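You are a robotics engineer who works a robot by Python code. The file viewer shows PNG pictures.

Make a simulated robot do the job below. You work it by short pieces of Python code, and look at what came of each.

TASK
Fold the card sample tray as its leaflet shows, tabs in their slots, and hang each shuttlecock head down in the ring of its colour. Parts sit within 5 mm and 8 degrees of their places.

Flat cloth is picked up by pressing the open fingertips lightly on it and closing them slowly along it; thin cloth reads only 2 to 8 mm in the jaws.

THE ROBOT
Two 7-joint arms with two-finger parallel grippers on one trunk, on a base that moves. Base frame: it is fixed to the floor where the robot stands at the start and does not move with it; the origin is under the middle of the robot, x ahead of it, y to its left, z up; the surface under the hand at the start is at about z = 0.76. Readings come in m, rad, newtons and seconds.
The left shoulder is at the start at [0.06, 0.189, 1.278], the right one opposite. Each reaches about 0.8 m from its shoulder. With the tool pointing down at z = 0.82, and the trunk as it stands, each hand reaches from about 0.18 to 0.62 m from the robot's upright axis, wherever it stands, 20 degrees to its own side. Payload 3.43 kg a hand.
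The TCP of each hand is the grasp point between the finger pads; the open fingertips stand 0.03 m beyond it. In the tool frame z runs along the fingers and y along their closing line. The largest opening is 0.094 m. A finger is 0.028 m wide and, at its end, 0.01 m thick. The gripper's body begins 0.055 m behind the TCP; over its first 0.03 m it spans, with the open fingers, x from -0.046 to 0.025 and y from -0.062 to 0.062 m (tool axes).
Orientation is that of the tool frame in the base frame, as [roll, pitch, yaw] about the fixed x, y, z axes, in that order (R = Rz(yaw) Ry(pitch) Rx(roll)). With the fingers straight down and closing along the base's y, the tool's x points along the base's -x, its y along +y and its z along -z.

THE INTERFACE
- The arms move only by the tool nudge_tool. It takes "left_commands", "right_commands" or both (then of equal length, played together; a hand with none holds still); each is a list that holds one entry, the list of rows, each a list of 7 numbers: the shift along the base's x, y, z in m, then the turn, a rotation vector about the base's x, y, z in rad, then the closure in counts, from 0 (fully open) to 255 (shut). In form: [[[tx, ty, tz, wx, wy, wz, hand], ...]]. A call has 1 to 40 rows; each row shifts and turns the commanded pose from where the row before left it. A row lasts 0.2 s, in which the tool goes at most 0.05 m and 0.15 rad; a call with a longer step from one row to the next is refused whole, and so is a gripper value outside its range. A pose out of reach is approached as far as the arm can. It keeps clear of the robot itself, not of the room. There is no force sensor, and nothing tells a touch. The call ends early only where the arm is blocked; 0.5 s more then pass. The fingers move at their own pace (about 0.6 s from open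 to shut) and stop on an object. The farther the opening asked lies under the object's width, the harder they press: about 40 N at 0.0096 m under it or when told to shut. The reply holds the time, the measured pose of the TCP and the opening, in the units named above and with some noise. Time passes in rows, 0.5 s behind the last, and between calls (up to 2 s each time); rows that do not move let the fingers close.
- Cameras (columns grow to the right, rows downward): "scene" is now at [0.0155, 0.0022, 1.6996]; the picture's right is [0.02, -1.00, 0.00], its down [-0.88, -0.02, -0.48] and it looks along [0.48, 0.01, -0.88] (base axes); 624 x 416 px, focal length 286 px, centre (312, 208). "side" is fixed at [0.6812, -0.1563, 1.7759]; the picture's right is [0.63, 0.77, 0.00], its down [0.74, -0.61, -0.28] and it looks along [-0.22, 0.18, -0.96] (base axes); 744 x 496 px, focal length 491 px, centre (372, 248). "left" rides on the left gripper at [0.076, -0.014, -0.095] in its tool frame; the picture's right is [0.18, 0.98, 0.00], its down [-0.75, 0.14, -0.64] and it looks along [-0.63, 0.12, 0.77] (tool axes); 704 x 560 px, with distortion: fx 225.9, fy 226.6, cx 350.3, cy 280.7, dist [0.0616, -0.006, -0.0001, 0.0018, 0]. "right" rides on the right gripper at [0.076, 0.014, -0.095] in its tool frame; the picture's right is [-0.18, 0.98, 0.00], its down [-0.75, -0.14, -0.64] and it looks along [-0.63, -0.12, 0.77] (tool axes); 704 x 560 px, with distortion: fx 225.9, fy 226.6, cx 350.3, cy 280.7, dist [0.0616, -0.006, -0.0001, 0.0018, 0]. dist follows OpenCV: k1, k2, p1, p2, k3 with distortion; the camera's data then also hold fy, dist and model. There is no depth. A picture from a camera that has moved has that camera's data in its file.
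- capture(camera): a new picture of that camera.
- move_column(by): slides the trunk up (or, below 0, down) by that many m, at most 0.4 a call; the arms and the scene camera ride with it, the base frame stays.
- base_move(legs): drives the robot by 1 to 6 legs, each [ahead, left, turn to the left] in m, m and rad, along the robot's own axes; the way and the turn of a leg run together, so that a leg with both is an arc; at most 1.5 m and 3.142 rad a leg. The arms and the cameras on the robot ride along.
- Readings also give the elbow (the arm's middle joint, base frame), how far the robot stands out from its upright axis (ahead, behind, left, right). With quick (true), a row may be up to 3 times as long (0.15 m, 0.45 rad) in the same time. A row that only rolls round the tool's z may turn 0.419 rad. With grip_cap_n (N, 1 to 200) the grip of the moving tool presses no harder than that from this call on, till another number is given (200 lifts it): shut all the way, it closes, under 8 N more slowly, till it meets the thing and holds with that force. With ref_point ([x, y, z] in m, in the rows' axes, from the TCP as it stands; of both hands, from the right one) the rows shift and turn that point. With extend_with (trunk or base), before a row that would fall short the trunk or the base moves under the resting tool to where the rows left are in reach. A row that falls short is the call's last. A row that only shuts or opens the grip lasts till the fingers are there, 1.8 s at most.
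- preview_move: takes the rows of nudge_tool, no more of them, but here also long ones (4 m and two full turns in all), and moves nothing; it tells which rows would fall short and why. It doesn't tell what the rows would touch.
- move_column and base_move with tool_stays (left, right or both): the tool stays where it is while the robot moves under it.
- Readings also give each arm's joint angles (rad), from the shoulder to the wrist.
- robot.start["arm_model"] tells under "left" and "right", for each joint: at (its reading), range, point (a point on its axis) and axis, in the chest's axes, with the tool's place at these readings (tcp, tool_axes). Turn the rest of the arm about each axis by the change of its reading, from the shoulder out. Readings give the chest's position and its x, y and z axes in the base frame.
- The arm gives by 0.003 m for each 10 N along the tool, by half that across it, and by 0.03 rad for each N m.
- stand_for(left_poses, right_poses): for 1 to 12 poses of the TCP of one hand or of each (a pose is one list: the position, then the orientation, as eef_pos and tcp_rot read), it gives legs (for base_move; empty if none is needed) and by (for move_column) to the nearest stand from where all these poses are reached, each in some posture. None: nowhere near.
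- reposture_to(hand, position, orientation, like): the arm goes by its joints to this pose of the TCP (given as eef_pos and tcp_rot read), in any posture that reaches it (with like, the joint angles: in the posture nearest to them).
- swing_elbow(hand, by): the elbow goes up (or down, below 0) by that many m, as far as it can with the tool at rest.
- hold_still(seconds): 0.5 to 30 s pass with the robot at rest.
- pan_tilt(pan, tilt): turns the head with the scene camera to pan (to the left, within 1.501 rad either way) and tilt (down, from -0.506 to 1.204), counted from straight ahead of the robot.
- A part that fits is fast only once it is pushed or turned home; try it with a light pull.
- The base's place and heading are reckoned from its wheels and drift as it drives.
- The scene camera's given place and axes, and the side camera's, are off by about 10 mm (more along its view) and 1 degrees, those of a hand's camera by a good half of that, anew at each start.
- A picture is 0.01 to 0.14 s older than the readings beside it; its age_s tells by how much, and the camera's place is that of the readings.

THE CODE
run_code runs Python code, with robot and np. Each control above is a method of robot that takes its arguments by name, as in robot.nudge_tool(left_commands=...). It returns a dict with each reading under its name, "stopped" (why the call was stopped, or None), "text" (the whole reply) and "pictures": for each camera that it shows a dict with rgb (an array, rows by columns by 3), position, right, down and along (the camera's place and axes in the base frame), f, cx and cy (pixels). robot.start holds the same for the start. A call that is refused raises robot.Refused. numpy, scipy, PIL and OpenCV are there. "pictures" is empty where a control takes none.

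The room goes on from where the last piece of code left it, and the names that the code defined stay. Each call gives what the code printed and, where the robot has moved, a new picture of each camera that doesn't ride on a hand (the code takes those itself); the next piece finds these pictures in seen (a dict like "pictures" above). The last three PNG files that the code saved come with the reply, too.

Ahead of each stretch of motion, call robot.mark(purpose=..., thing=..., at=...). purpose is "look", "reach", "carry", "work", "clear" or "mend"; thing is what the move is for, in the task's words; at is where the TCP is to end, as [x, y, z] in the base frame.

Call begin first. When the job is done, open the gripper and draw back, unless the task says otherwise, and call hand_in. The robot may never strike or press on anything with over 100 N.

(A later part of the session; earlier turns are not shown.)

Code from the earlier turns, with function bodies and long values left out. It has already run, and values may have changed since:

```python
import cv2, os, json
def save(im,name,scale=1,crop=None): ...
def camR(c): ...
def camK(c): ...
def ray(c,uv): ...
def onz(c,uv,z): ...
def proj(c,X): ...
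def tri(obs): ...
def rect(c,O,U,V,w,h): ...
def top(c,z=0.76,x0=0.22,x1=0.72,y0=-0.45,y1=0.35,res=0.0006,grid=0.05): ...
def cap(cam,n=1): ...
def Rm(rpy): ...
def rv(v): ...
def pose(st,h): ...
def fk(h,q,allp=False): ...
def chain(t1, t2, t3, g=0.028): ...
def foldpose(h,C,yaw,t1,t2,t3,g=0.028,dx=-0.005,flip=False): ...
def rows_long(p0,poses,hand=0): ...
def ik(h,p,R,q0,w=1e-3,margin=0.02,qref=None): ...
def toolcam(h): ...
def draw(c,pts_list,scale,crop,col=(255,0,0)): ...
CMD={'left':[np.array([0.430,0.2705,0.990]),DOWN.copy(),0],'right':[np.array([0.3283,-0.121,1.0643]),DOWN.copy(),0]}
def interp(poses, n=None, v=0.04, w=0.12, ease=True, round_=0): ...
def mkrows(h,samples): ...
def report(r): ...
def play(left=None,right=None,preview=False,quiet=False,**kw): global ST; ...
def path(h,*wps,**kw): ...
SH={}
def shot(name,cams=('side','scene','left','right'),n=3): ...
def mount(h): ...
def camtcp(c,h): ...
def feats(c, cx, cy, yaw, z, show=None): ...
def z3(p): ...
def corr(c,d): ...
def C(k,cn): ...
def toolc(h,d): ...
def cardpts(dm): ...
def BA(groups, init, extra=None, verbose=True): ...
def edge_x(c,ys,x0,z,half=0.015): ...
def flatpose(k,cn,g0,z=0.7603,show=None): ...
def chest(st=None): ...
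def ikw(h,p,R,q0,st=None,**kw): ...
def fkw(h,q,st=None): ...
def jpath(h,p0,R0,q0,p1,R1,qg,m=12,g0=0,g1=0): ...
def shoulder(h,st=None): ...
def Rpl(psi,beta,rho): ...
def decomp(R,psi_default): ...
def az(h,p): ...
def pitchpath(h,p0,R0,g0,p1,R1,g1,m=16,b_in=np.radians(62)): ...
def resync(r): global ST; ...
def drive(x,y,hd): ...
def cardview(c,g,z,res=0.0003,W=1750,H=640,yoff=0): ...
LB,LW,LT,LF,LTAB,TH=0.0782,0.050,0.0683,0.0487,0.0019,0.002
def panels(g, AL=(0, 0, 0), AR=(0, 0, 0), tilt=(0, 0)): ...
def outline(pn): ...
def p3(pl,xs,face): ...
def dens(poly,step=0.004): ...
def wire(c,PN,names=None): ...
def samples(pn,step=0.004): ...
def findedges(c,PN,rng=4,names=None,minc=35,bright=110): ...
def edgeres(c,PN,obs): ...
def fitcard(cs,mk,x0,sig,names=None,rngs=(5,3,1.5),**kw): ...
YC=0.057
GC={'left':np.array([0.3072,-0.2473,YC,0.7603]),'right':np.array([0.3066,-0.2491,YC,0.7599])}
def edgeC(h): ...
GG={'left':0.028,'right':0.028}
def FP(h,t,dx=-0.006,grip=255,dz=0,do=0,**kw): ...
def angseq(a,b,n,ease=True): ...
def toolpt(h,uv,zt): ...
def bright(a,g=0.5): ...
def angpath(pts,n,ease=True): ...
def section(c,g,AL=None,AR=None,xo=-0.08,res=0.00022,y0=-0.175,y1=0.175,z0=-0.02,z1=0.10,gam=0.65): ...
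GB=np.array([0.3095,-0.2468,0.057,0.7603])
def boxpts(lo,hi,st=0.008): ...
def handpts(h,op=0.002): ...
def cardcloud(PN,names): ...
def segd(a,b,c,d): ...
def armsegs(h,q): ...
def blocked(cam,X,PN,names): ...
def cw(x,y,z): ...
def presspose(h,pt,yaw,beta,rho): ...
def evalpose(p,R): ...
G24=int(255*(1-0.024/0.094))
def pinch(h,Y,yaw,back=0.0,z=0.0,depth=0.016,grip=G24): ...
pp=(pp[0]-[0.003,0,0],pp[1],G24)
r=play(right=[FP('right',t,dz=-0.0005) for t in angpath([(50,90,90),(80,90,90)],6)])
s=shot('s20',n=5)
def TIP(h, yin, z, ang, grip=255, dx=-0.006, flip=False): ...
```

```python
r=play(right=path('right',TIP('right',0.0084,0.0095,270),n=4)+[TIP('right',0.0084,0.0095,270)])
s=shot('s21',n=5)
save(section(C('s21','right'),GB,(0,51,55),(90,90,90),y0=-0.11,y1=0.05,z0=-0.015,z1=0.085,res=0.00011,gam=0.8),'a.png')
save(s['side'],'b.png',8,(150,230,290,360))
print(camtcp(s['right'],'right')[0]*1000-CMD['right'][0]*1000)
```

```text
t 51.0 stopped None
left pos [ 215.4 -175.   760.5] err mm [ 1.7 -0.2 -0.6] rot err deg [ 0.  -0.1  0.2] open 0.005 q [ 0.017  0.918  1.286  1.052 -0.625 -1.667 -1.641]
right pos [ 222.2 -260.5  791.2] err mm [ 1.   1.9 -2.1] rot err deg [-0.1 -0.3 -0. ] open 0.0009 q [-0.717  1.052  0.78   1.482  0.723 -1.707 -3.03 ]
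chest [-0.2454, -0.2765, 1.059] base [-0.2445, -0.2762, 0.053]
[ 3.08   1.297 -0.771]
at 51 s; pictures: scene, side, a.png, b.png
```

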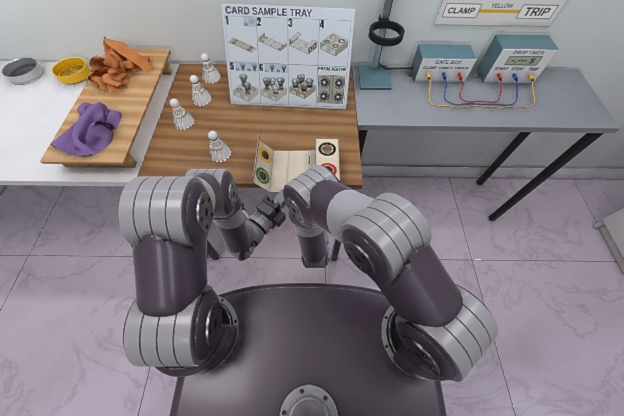

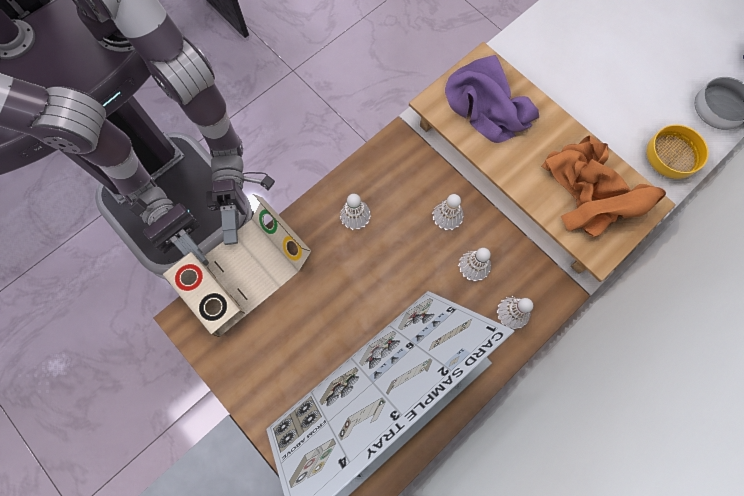

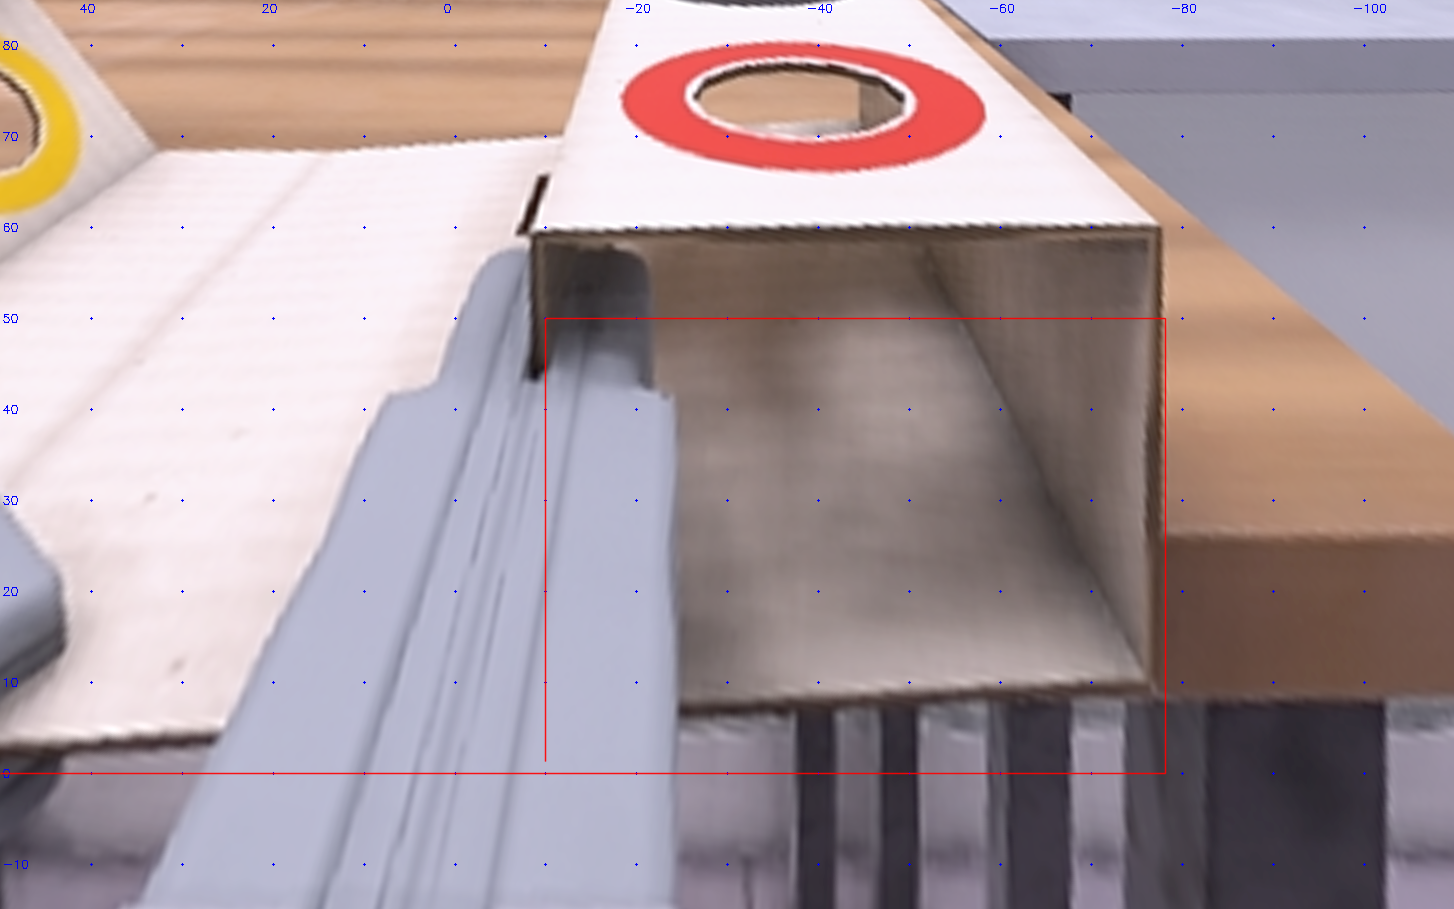

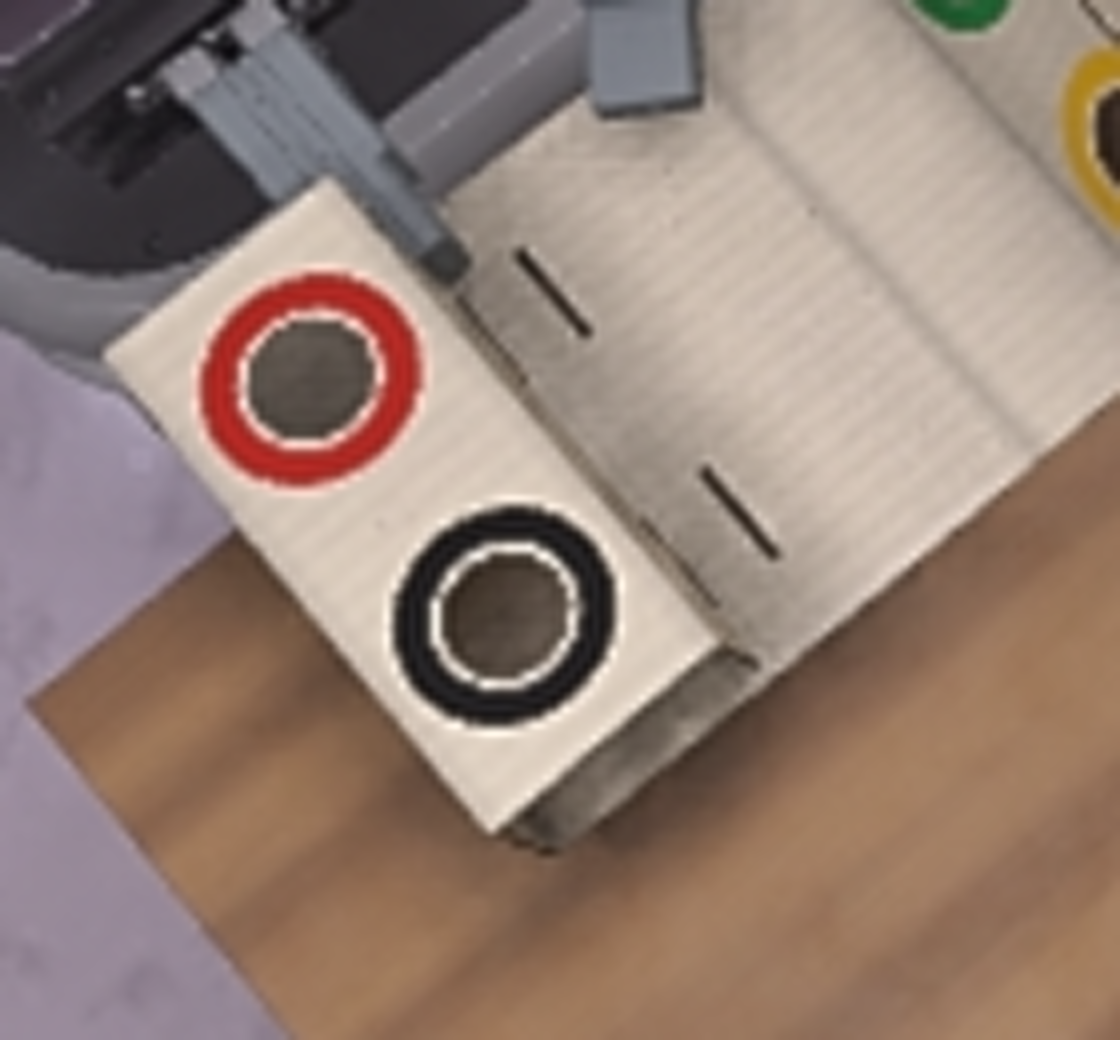

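```python
robot.mark(purpose='work',thing='card sample tray: press the right tabs into their slots',at=list(map(float,TIP('right',0.0084,0.0005,270)[0])))
r=play(right=path('right',TIP('right',0.0086,0.0005,270),n=4)+[TIP('right',0.0086,0.0005,270)])
s=shot('s22',n=5)
save(section(C('s22','right'),GB,(0,51,55),(90,90,90),y0=-0.11,y1=0.05,z0=-0.015,z1=0.085,res=0.00011,gam=0.8),'a.png')
save(s['side'],'b.png',8,(150,230,290,360))
print(camtcp(s['right'],'right')[0]*1000-CMD['right'][0]*1000)
```

```text
t 52.2 stopped None
left pos [ 215.4 -175.1  760.5] err mm [ 1.7 -0.3 -0.6] rot err deg [ 0.2 -0.   0.2] open 0.005 q [ 0.017  0.918  1.288  1.051 -0.625 -1.663 -1.641]
right pos [ 222.6 -262.4  784.6] err mm [1.4 0.2 0.3] rot err deg [ 0.1 -0.2 -0. ] open 0.0009 q [-0.714  1.133  0.672  1.538  0.721 -1.728 -3.007]
chest [-0.2457, -0.2764, 1.0594] base [-0.2445, -0.2762, 0.053]
[ 2.626 -0.342  0.767]
at 52 s; pictures: scene, side, a.png, b.png
```

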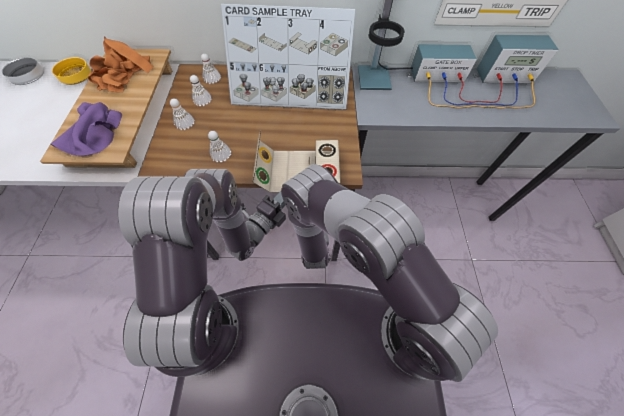

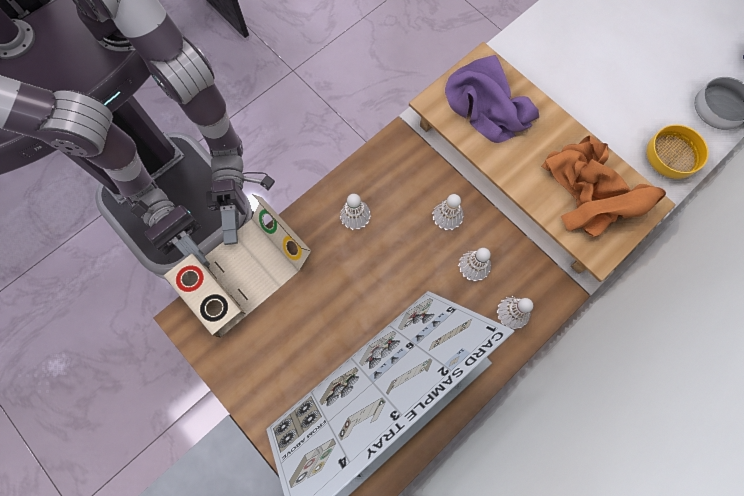

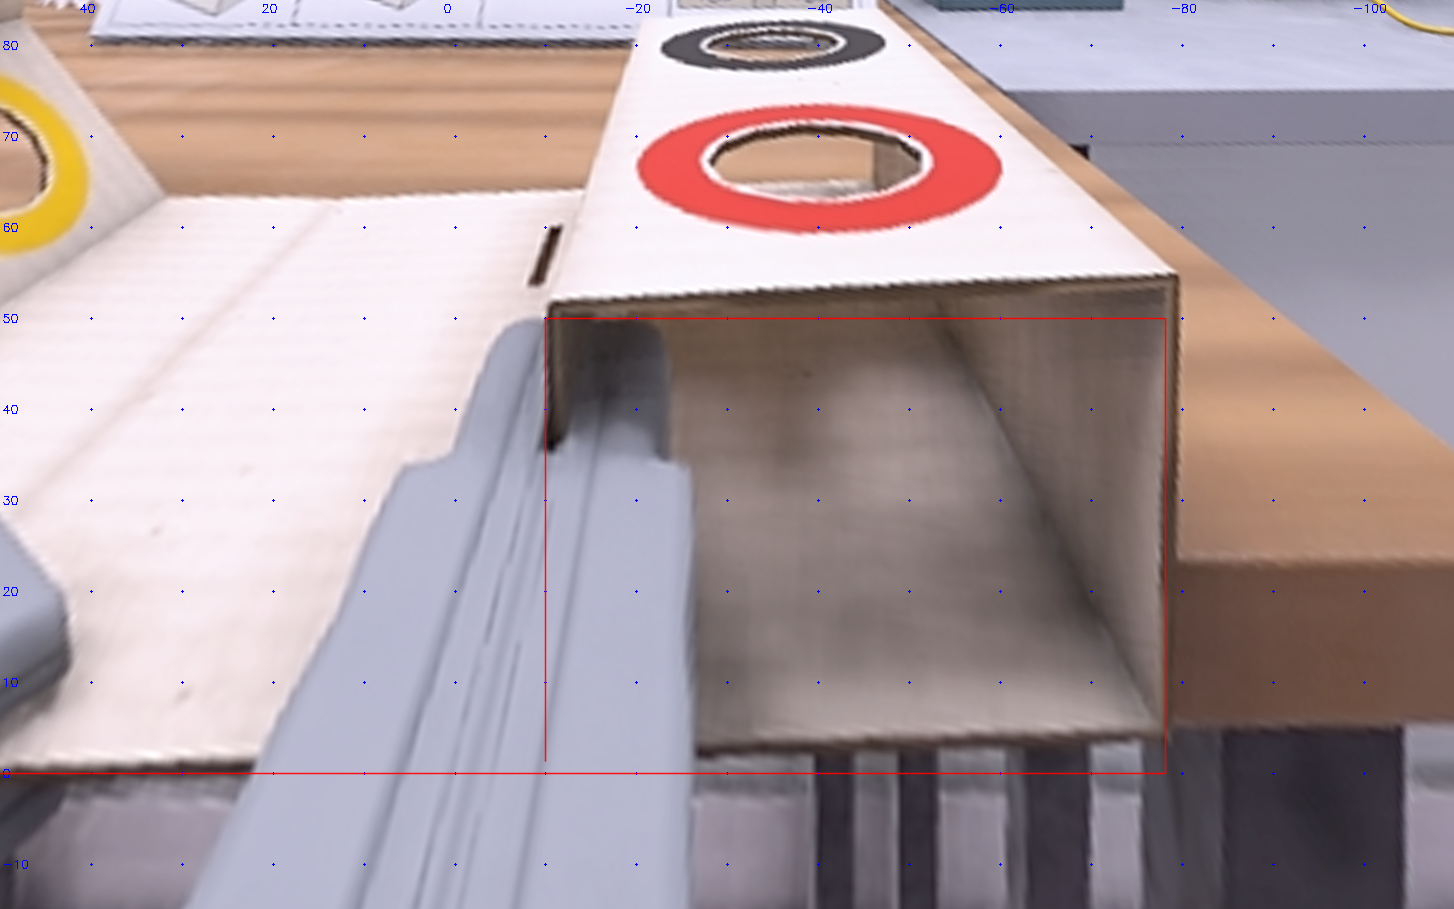

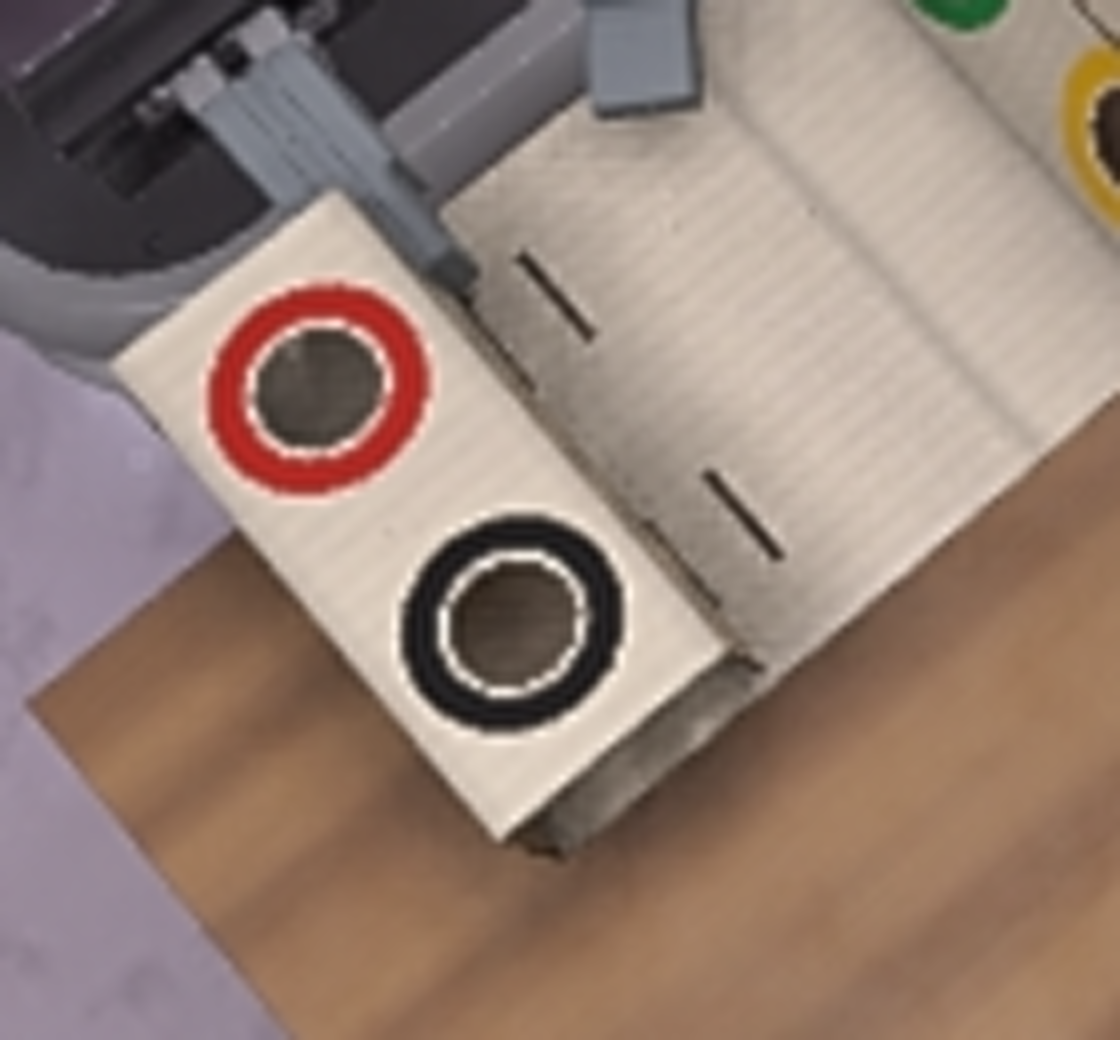

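```python
r=play(right=path('right',TIP('right',0.0084,-0.0028,270),n=2)+[TIP('right',0.0084,-0.0028,270)])
s=shot('s23',n=5)
save(section(C('s23','right'),GB,(0,51,55),(90,90,90),y0=-0.11,y1=0.05,z0=-0.015,z1=0.085,res=0.00011,gam=0.8),'a.png')
save(np.hstack([cv2.resize(SH[k]['right']['rgb'][110:360,230:520],None,fx=2.7,fy=2.7,interpolation=cv2.INTER_CUBIC) for k in ('s22','s23')]),'b.png')
print(camtcp(s['right'],'right')[0]*1000-CMD['right'][0]*1000)
```

```text
t 52.9 stopped None
left pos [ 215.3 -175.1  760.5] err mm [ 1.6 -0.3 -0.6] rot err deg [ 0.2 -0.1  0.1] open 0.005 q [ 0.019  0.918  1.286  1.049 -0.627 -1.663 -1.641]
right pos [ 223.4 -262.6  782.5] err mm [ 2.2 -0.2  1.5] rot err deg [ 0.6 -0.5 -0.2] open 0.0012 q [-0.716  1.143  0.674  1.525  0.724 -1.731 -2.998]
chest [-0.2459, -0.2767, 1.0594] base [-0.2445, -0.2762, 0.053]
[ 2.851 -0.632  2.473]
at 53 s; pictures: scene, side, a.png, b.png
```

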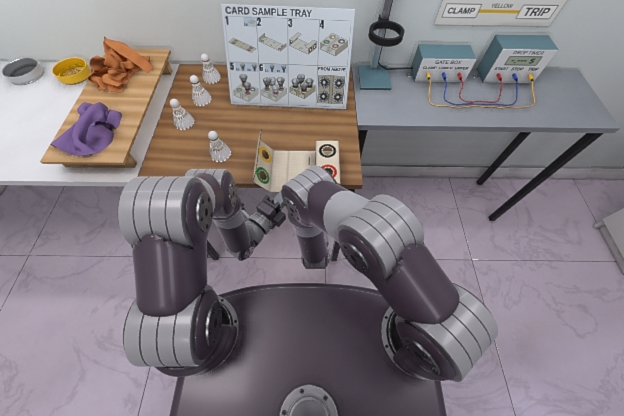

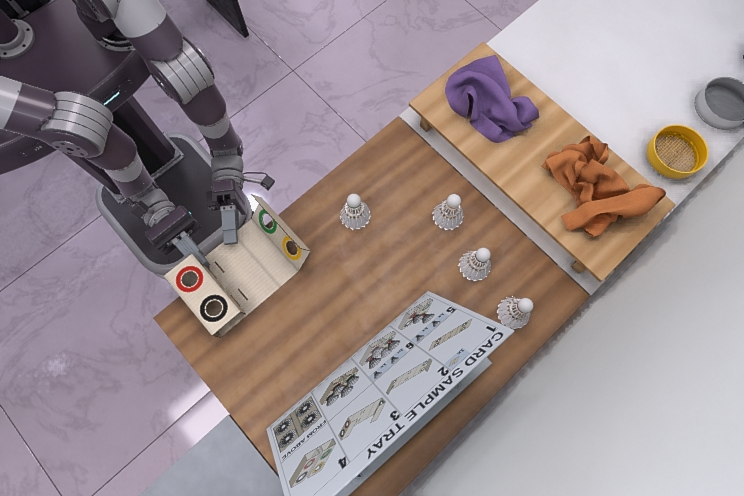

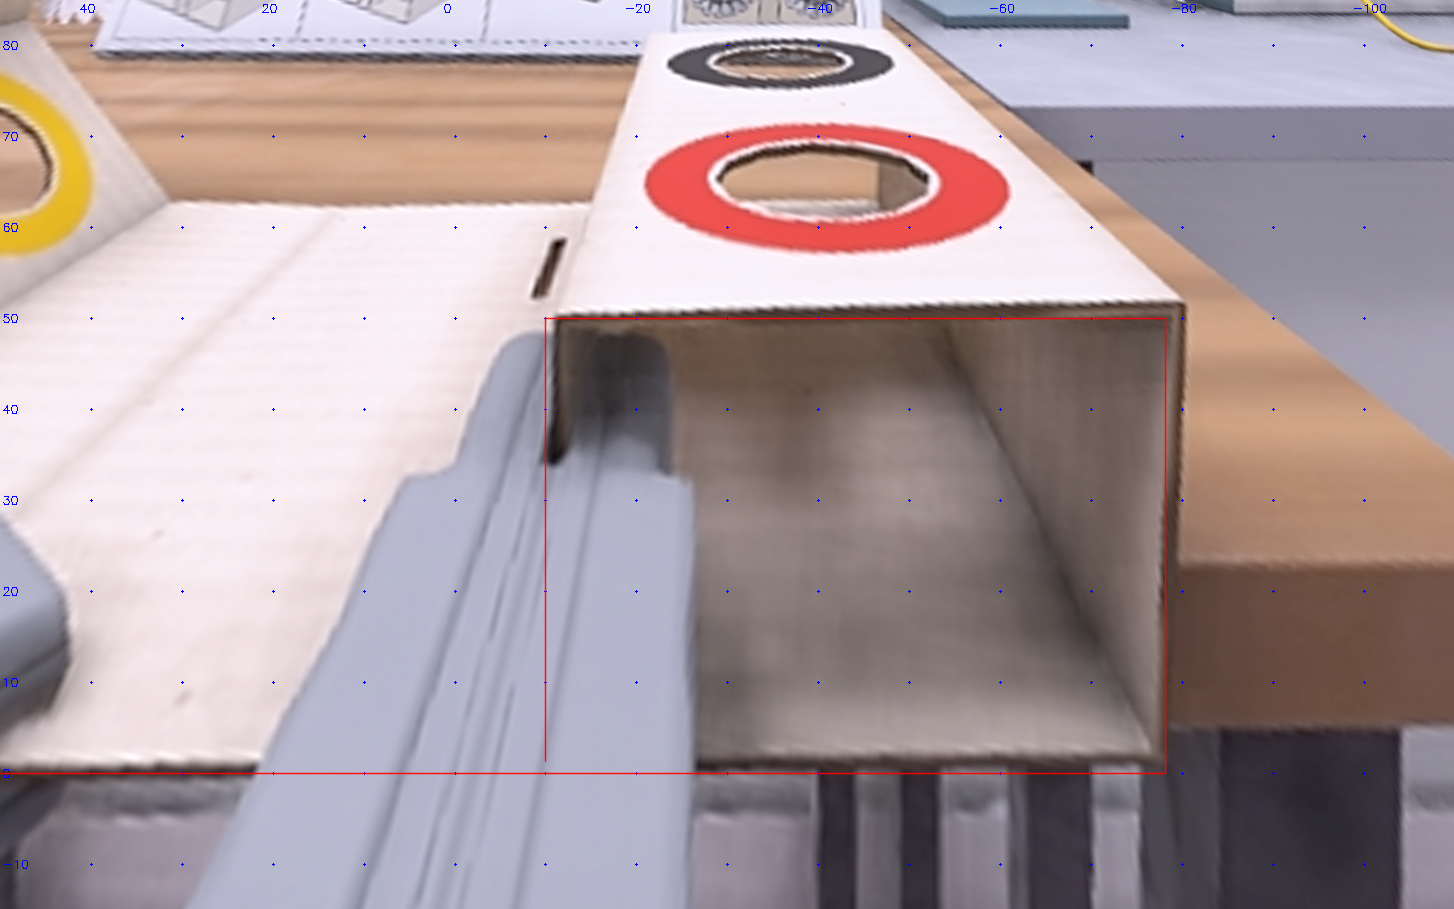

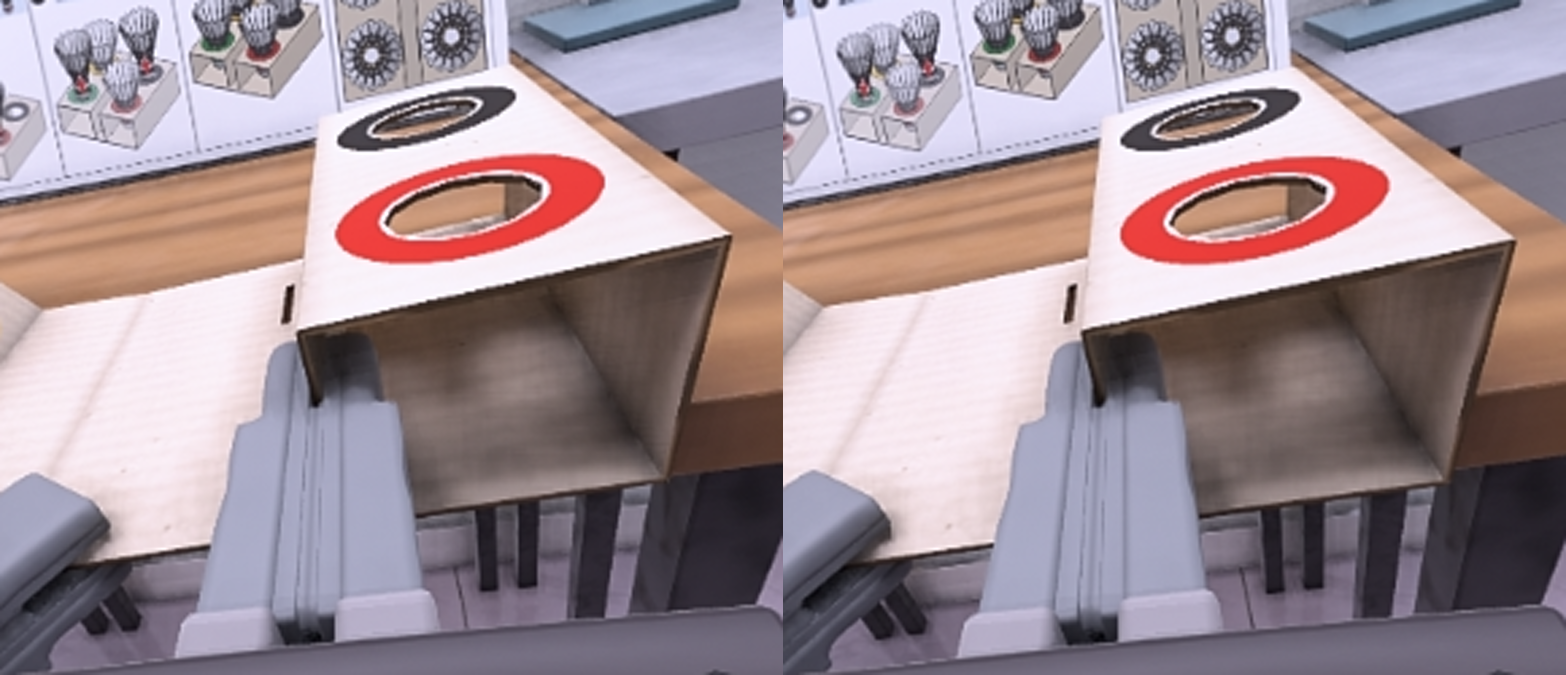

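```python
robot.mark(purpose='work',thing='card sample tray: light pull on the right tabs',at=list(map(float,TIP('right',0.0084,0.009,270)[0])))
r=play(right=path('right',TIP('right',0.0084,0.009,270),n=4))
s=shot('s24',n=5)
save(section(C('s24','right'),GB,(0,51,55),(90,90,90),y0=-0.11,y1=0.05,z0=-0.015,z1=0.085,res=0.00011,gam=0.8),'a.png')
save(np.hstack([cv2.resize(SH[k]['right']['rgb'][110:360,230:520],None,fx=2.7,fy=2.7,interpolation=cv2.INTER_CUBIC) for k in ('s21','s24')]),'b.png')
print(camtcp(s['right'],'right')[0]*1000-CMD['right'][0]*1000)
```

```text
t 54.1 stopped None
left pos [ 215.3 -174.9  760.5] err mm [ 1.6 -0.1 -0.6] rot err deg [-0.  -0.1  0.1] open 0.005 q [ 0.019  0.918  1.288  1.051 -0.627 -1.665 -1.641]
right pos [ 222.7 -262.5  792.8] err mm [ 1.5 -0.1  0. ] rot err deg [ 0.   0.  -0.3] open 0.0011 q [-0.717  1.1    0.677  1.566  0.726 -1.724 -3.007]
chest [-0.2455, -0.2764, 1.0593] base [-0.2445, -0.2762, 0.053]
[ 1.482 -1.194  0.261]
at 54 s; pictures: scene, side, a.png, b.png
```

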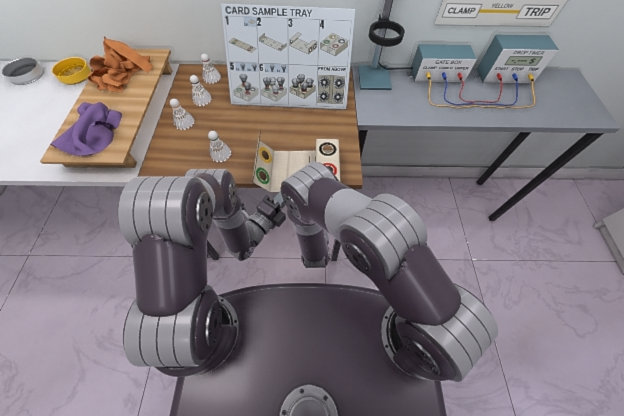

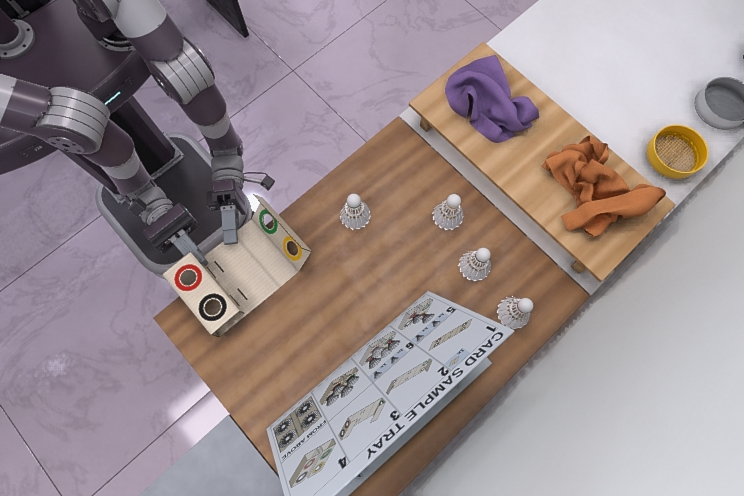

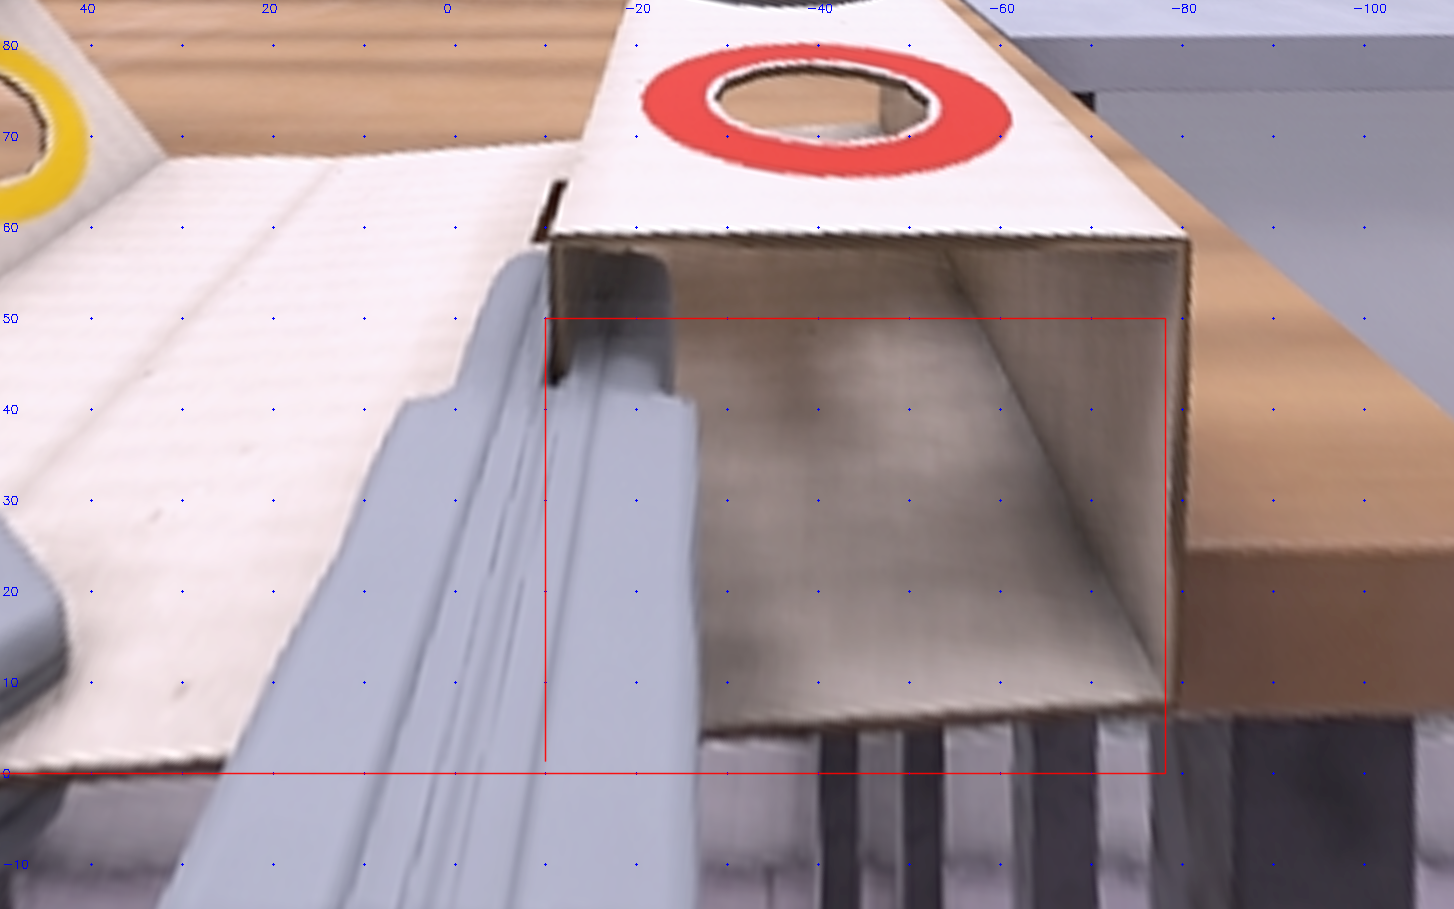

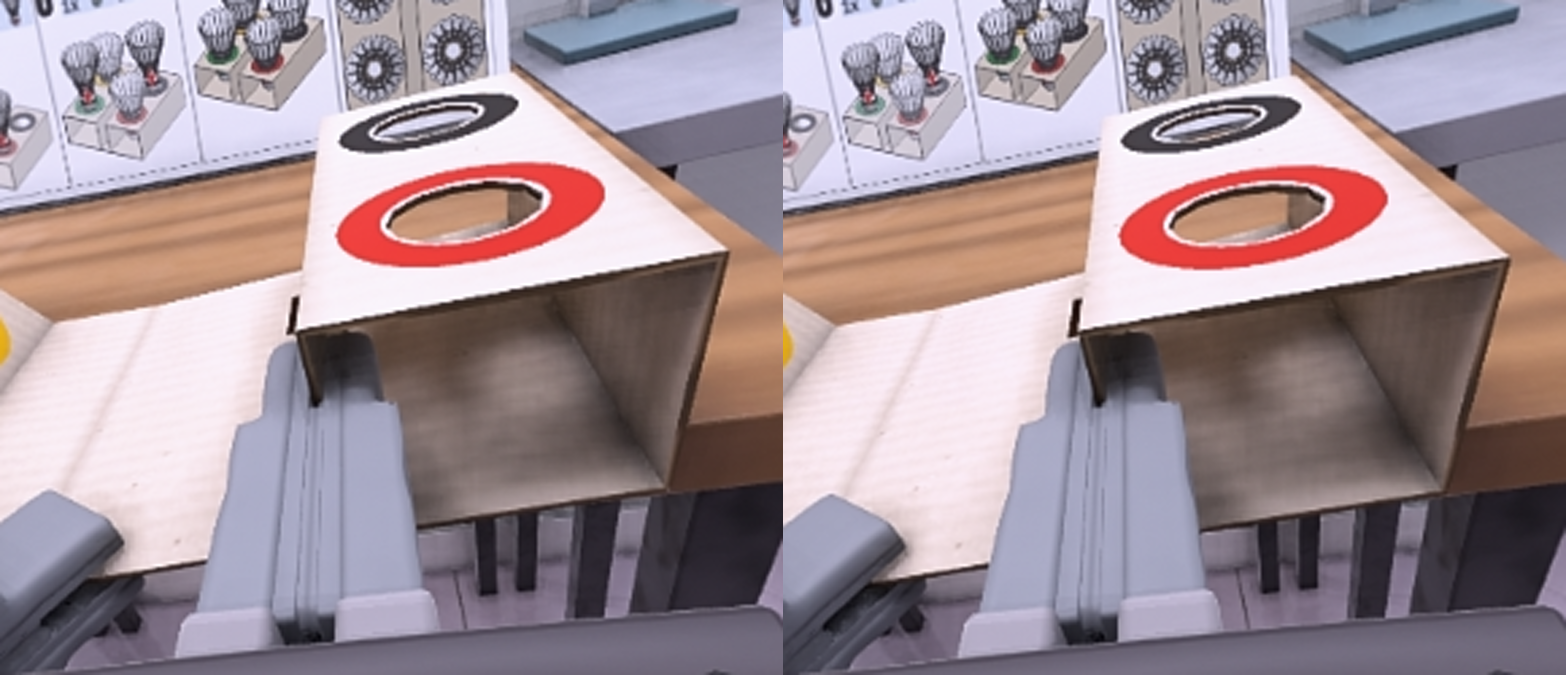

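```python
def pitched(w,deg):
    return (w[0],rv(rv([0,0,YC])@np.array([0,np.radians(deg),0]))@w[1],w[2])
robot.mark(purpose='mend',thing='card sample tray: press the right tabs home again',at=list(map(float,TIP('right',0.0091,-0.005,270)[0])))
sm=path('right',TIP('right',0.0091,0.015,270),n=2)+[TIP('right',0.0091,0.015,270)]+[TIP('right',0.0091,z,270.3) for z in (0.011,0.006,0.002)]+[pitched(TIP('right',0.0091,z,270.5),d) for z,d in ((-0.001,0.5),(-0.0035,1.0),(-0.0052,1.3),(-0.0052,1.3))]
r=play(right=sm,grip_cap_n=40)
s=shot('s25',n=5)
save(section(C('s25','right'),GB,(0,51,55),(90,90,90),y0=-0.11,y1=0.05,z0=-0.015,z1=0.085,res=0.00011,gam=0.8),'a.png')
save(s['side'],'b.png',8,(150,230,290,360))
print(camtcp(s['right'],'right')[0]*1000-CMD['right'][0]*1000)
```

```text
t 56.3 stopped None
left pos [ 215.4 -175.   760.8] err mm [ 1.7 -0.2 -0.3] rot err deg [ 0.1 -0.1  0.1] open 0.005 q [ 0.019  0.92   1.285  1.049 -0.627 -1.662 -1.641]
right pos [ 223.5 -263.6  781.3] err mm [ 2.3 -0.7  2.7] rot err deg [ 1.  -1.1 -0.1] open 0.0006 q [-0.714  1.14   0.672  1.527  0.724 -1.717 -3.004]
chest [-0.2467, -0.2768, 1.0606] base [-0.2445, -0.2762, 0.053]
[ 3.336 -0.747  2.905]
at 56 s; pictures: scene, side, a.png, b.png
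```

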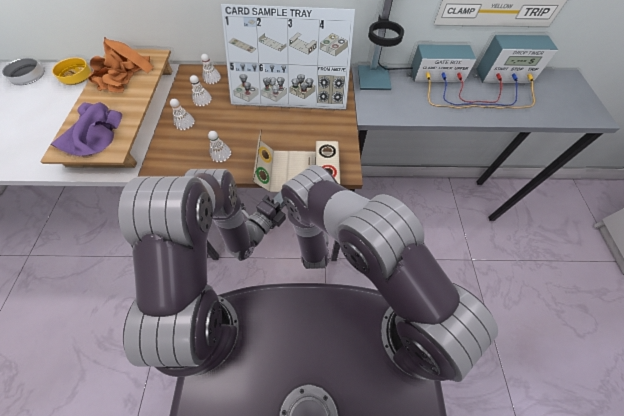

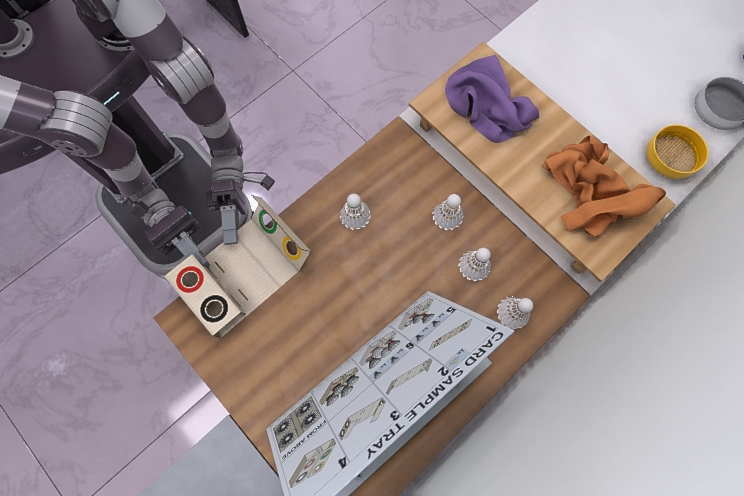

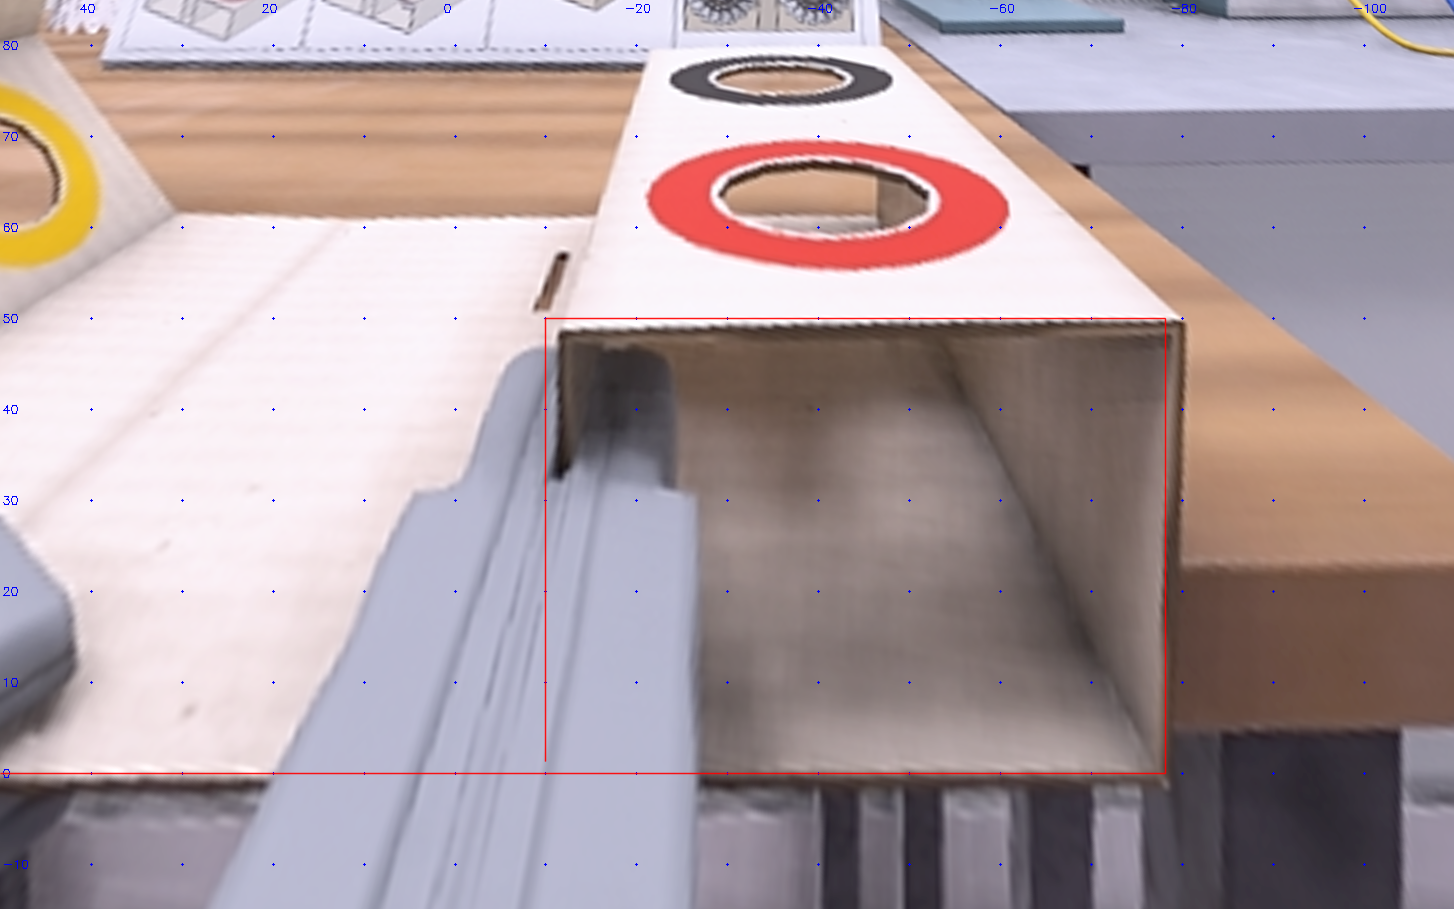

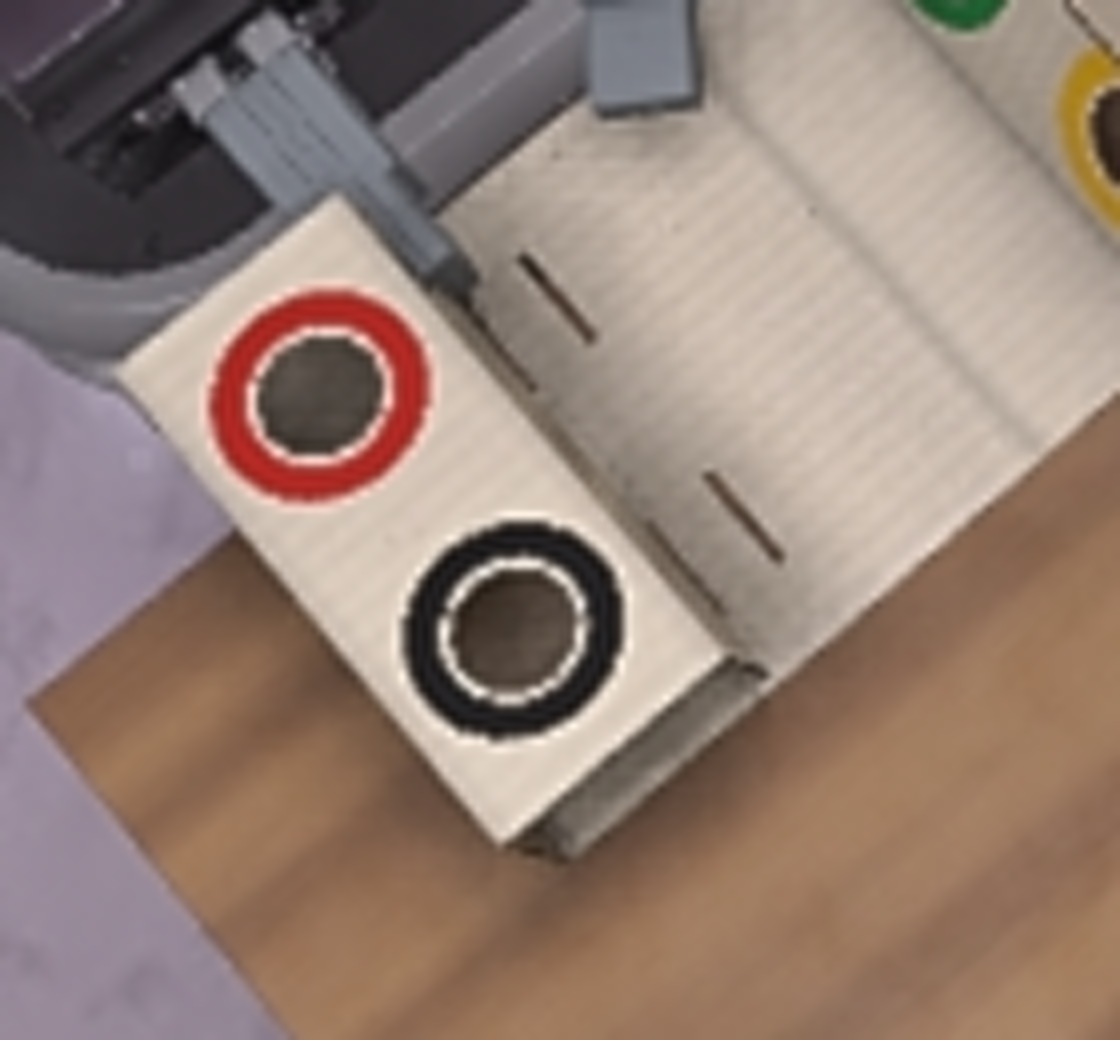

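```python
robot.mark(purpose='work',thing='card sample tray: light pull on the right tabs',at=list(map(float,TIP('right',0.0091,0.005,270)[0])))
r=play(right=path('right',TIP('right',0.0091,0.005,270),n=4))
s=shot('s26',n=5)
save(section(C('s26','right'),GB,(0,51,55),(90,90,90),y0=-0.11,y1=0.05,z0=-0.015,z1=0.085,res=0.00011,gam=0.8),'a.png')
save(np.hstack([cv2.resize(SH[k]['right']['rgb'][110:360,230:520],None,fx=2.7,fy=2.7,interpolation=cv2.INTER_CUBIC) for k in ('s25','s26')]),'b.png')
print(camtcp(s['right'],'right')[0]*1000-CMD['right'][0]*1000)
```

```text
t 57.3 stopped None
left pos [ 215.4 -174.9  760.5] err mm [ 1.7 -0.1 -0.6] rot err deg [ 0.1 -0.1  0.1] open 0.005 q [ 0.019  0.916  1.288  1.051 -0.627 -1.663 -1.641]
right pos [ 222.3 -263.   787.1] err mm [ 1.   0.1 -1.7] rot err deg [-0.1 -0.1 -0.3] open 0.0009 q [-0.716  1.121  0.677  1.546  0.726 -1.724 -3.009]
chest [-0.2453, -0.2749, 1.0595] base [-0.2445, -0.2762, 0.053]
[ 2.228 -0.357 -2.399]
at 57 s; pictures: scene, side, a.png, b.png
```

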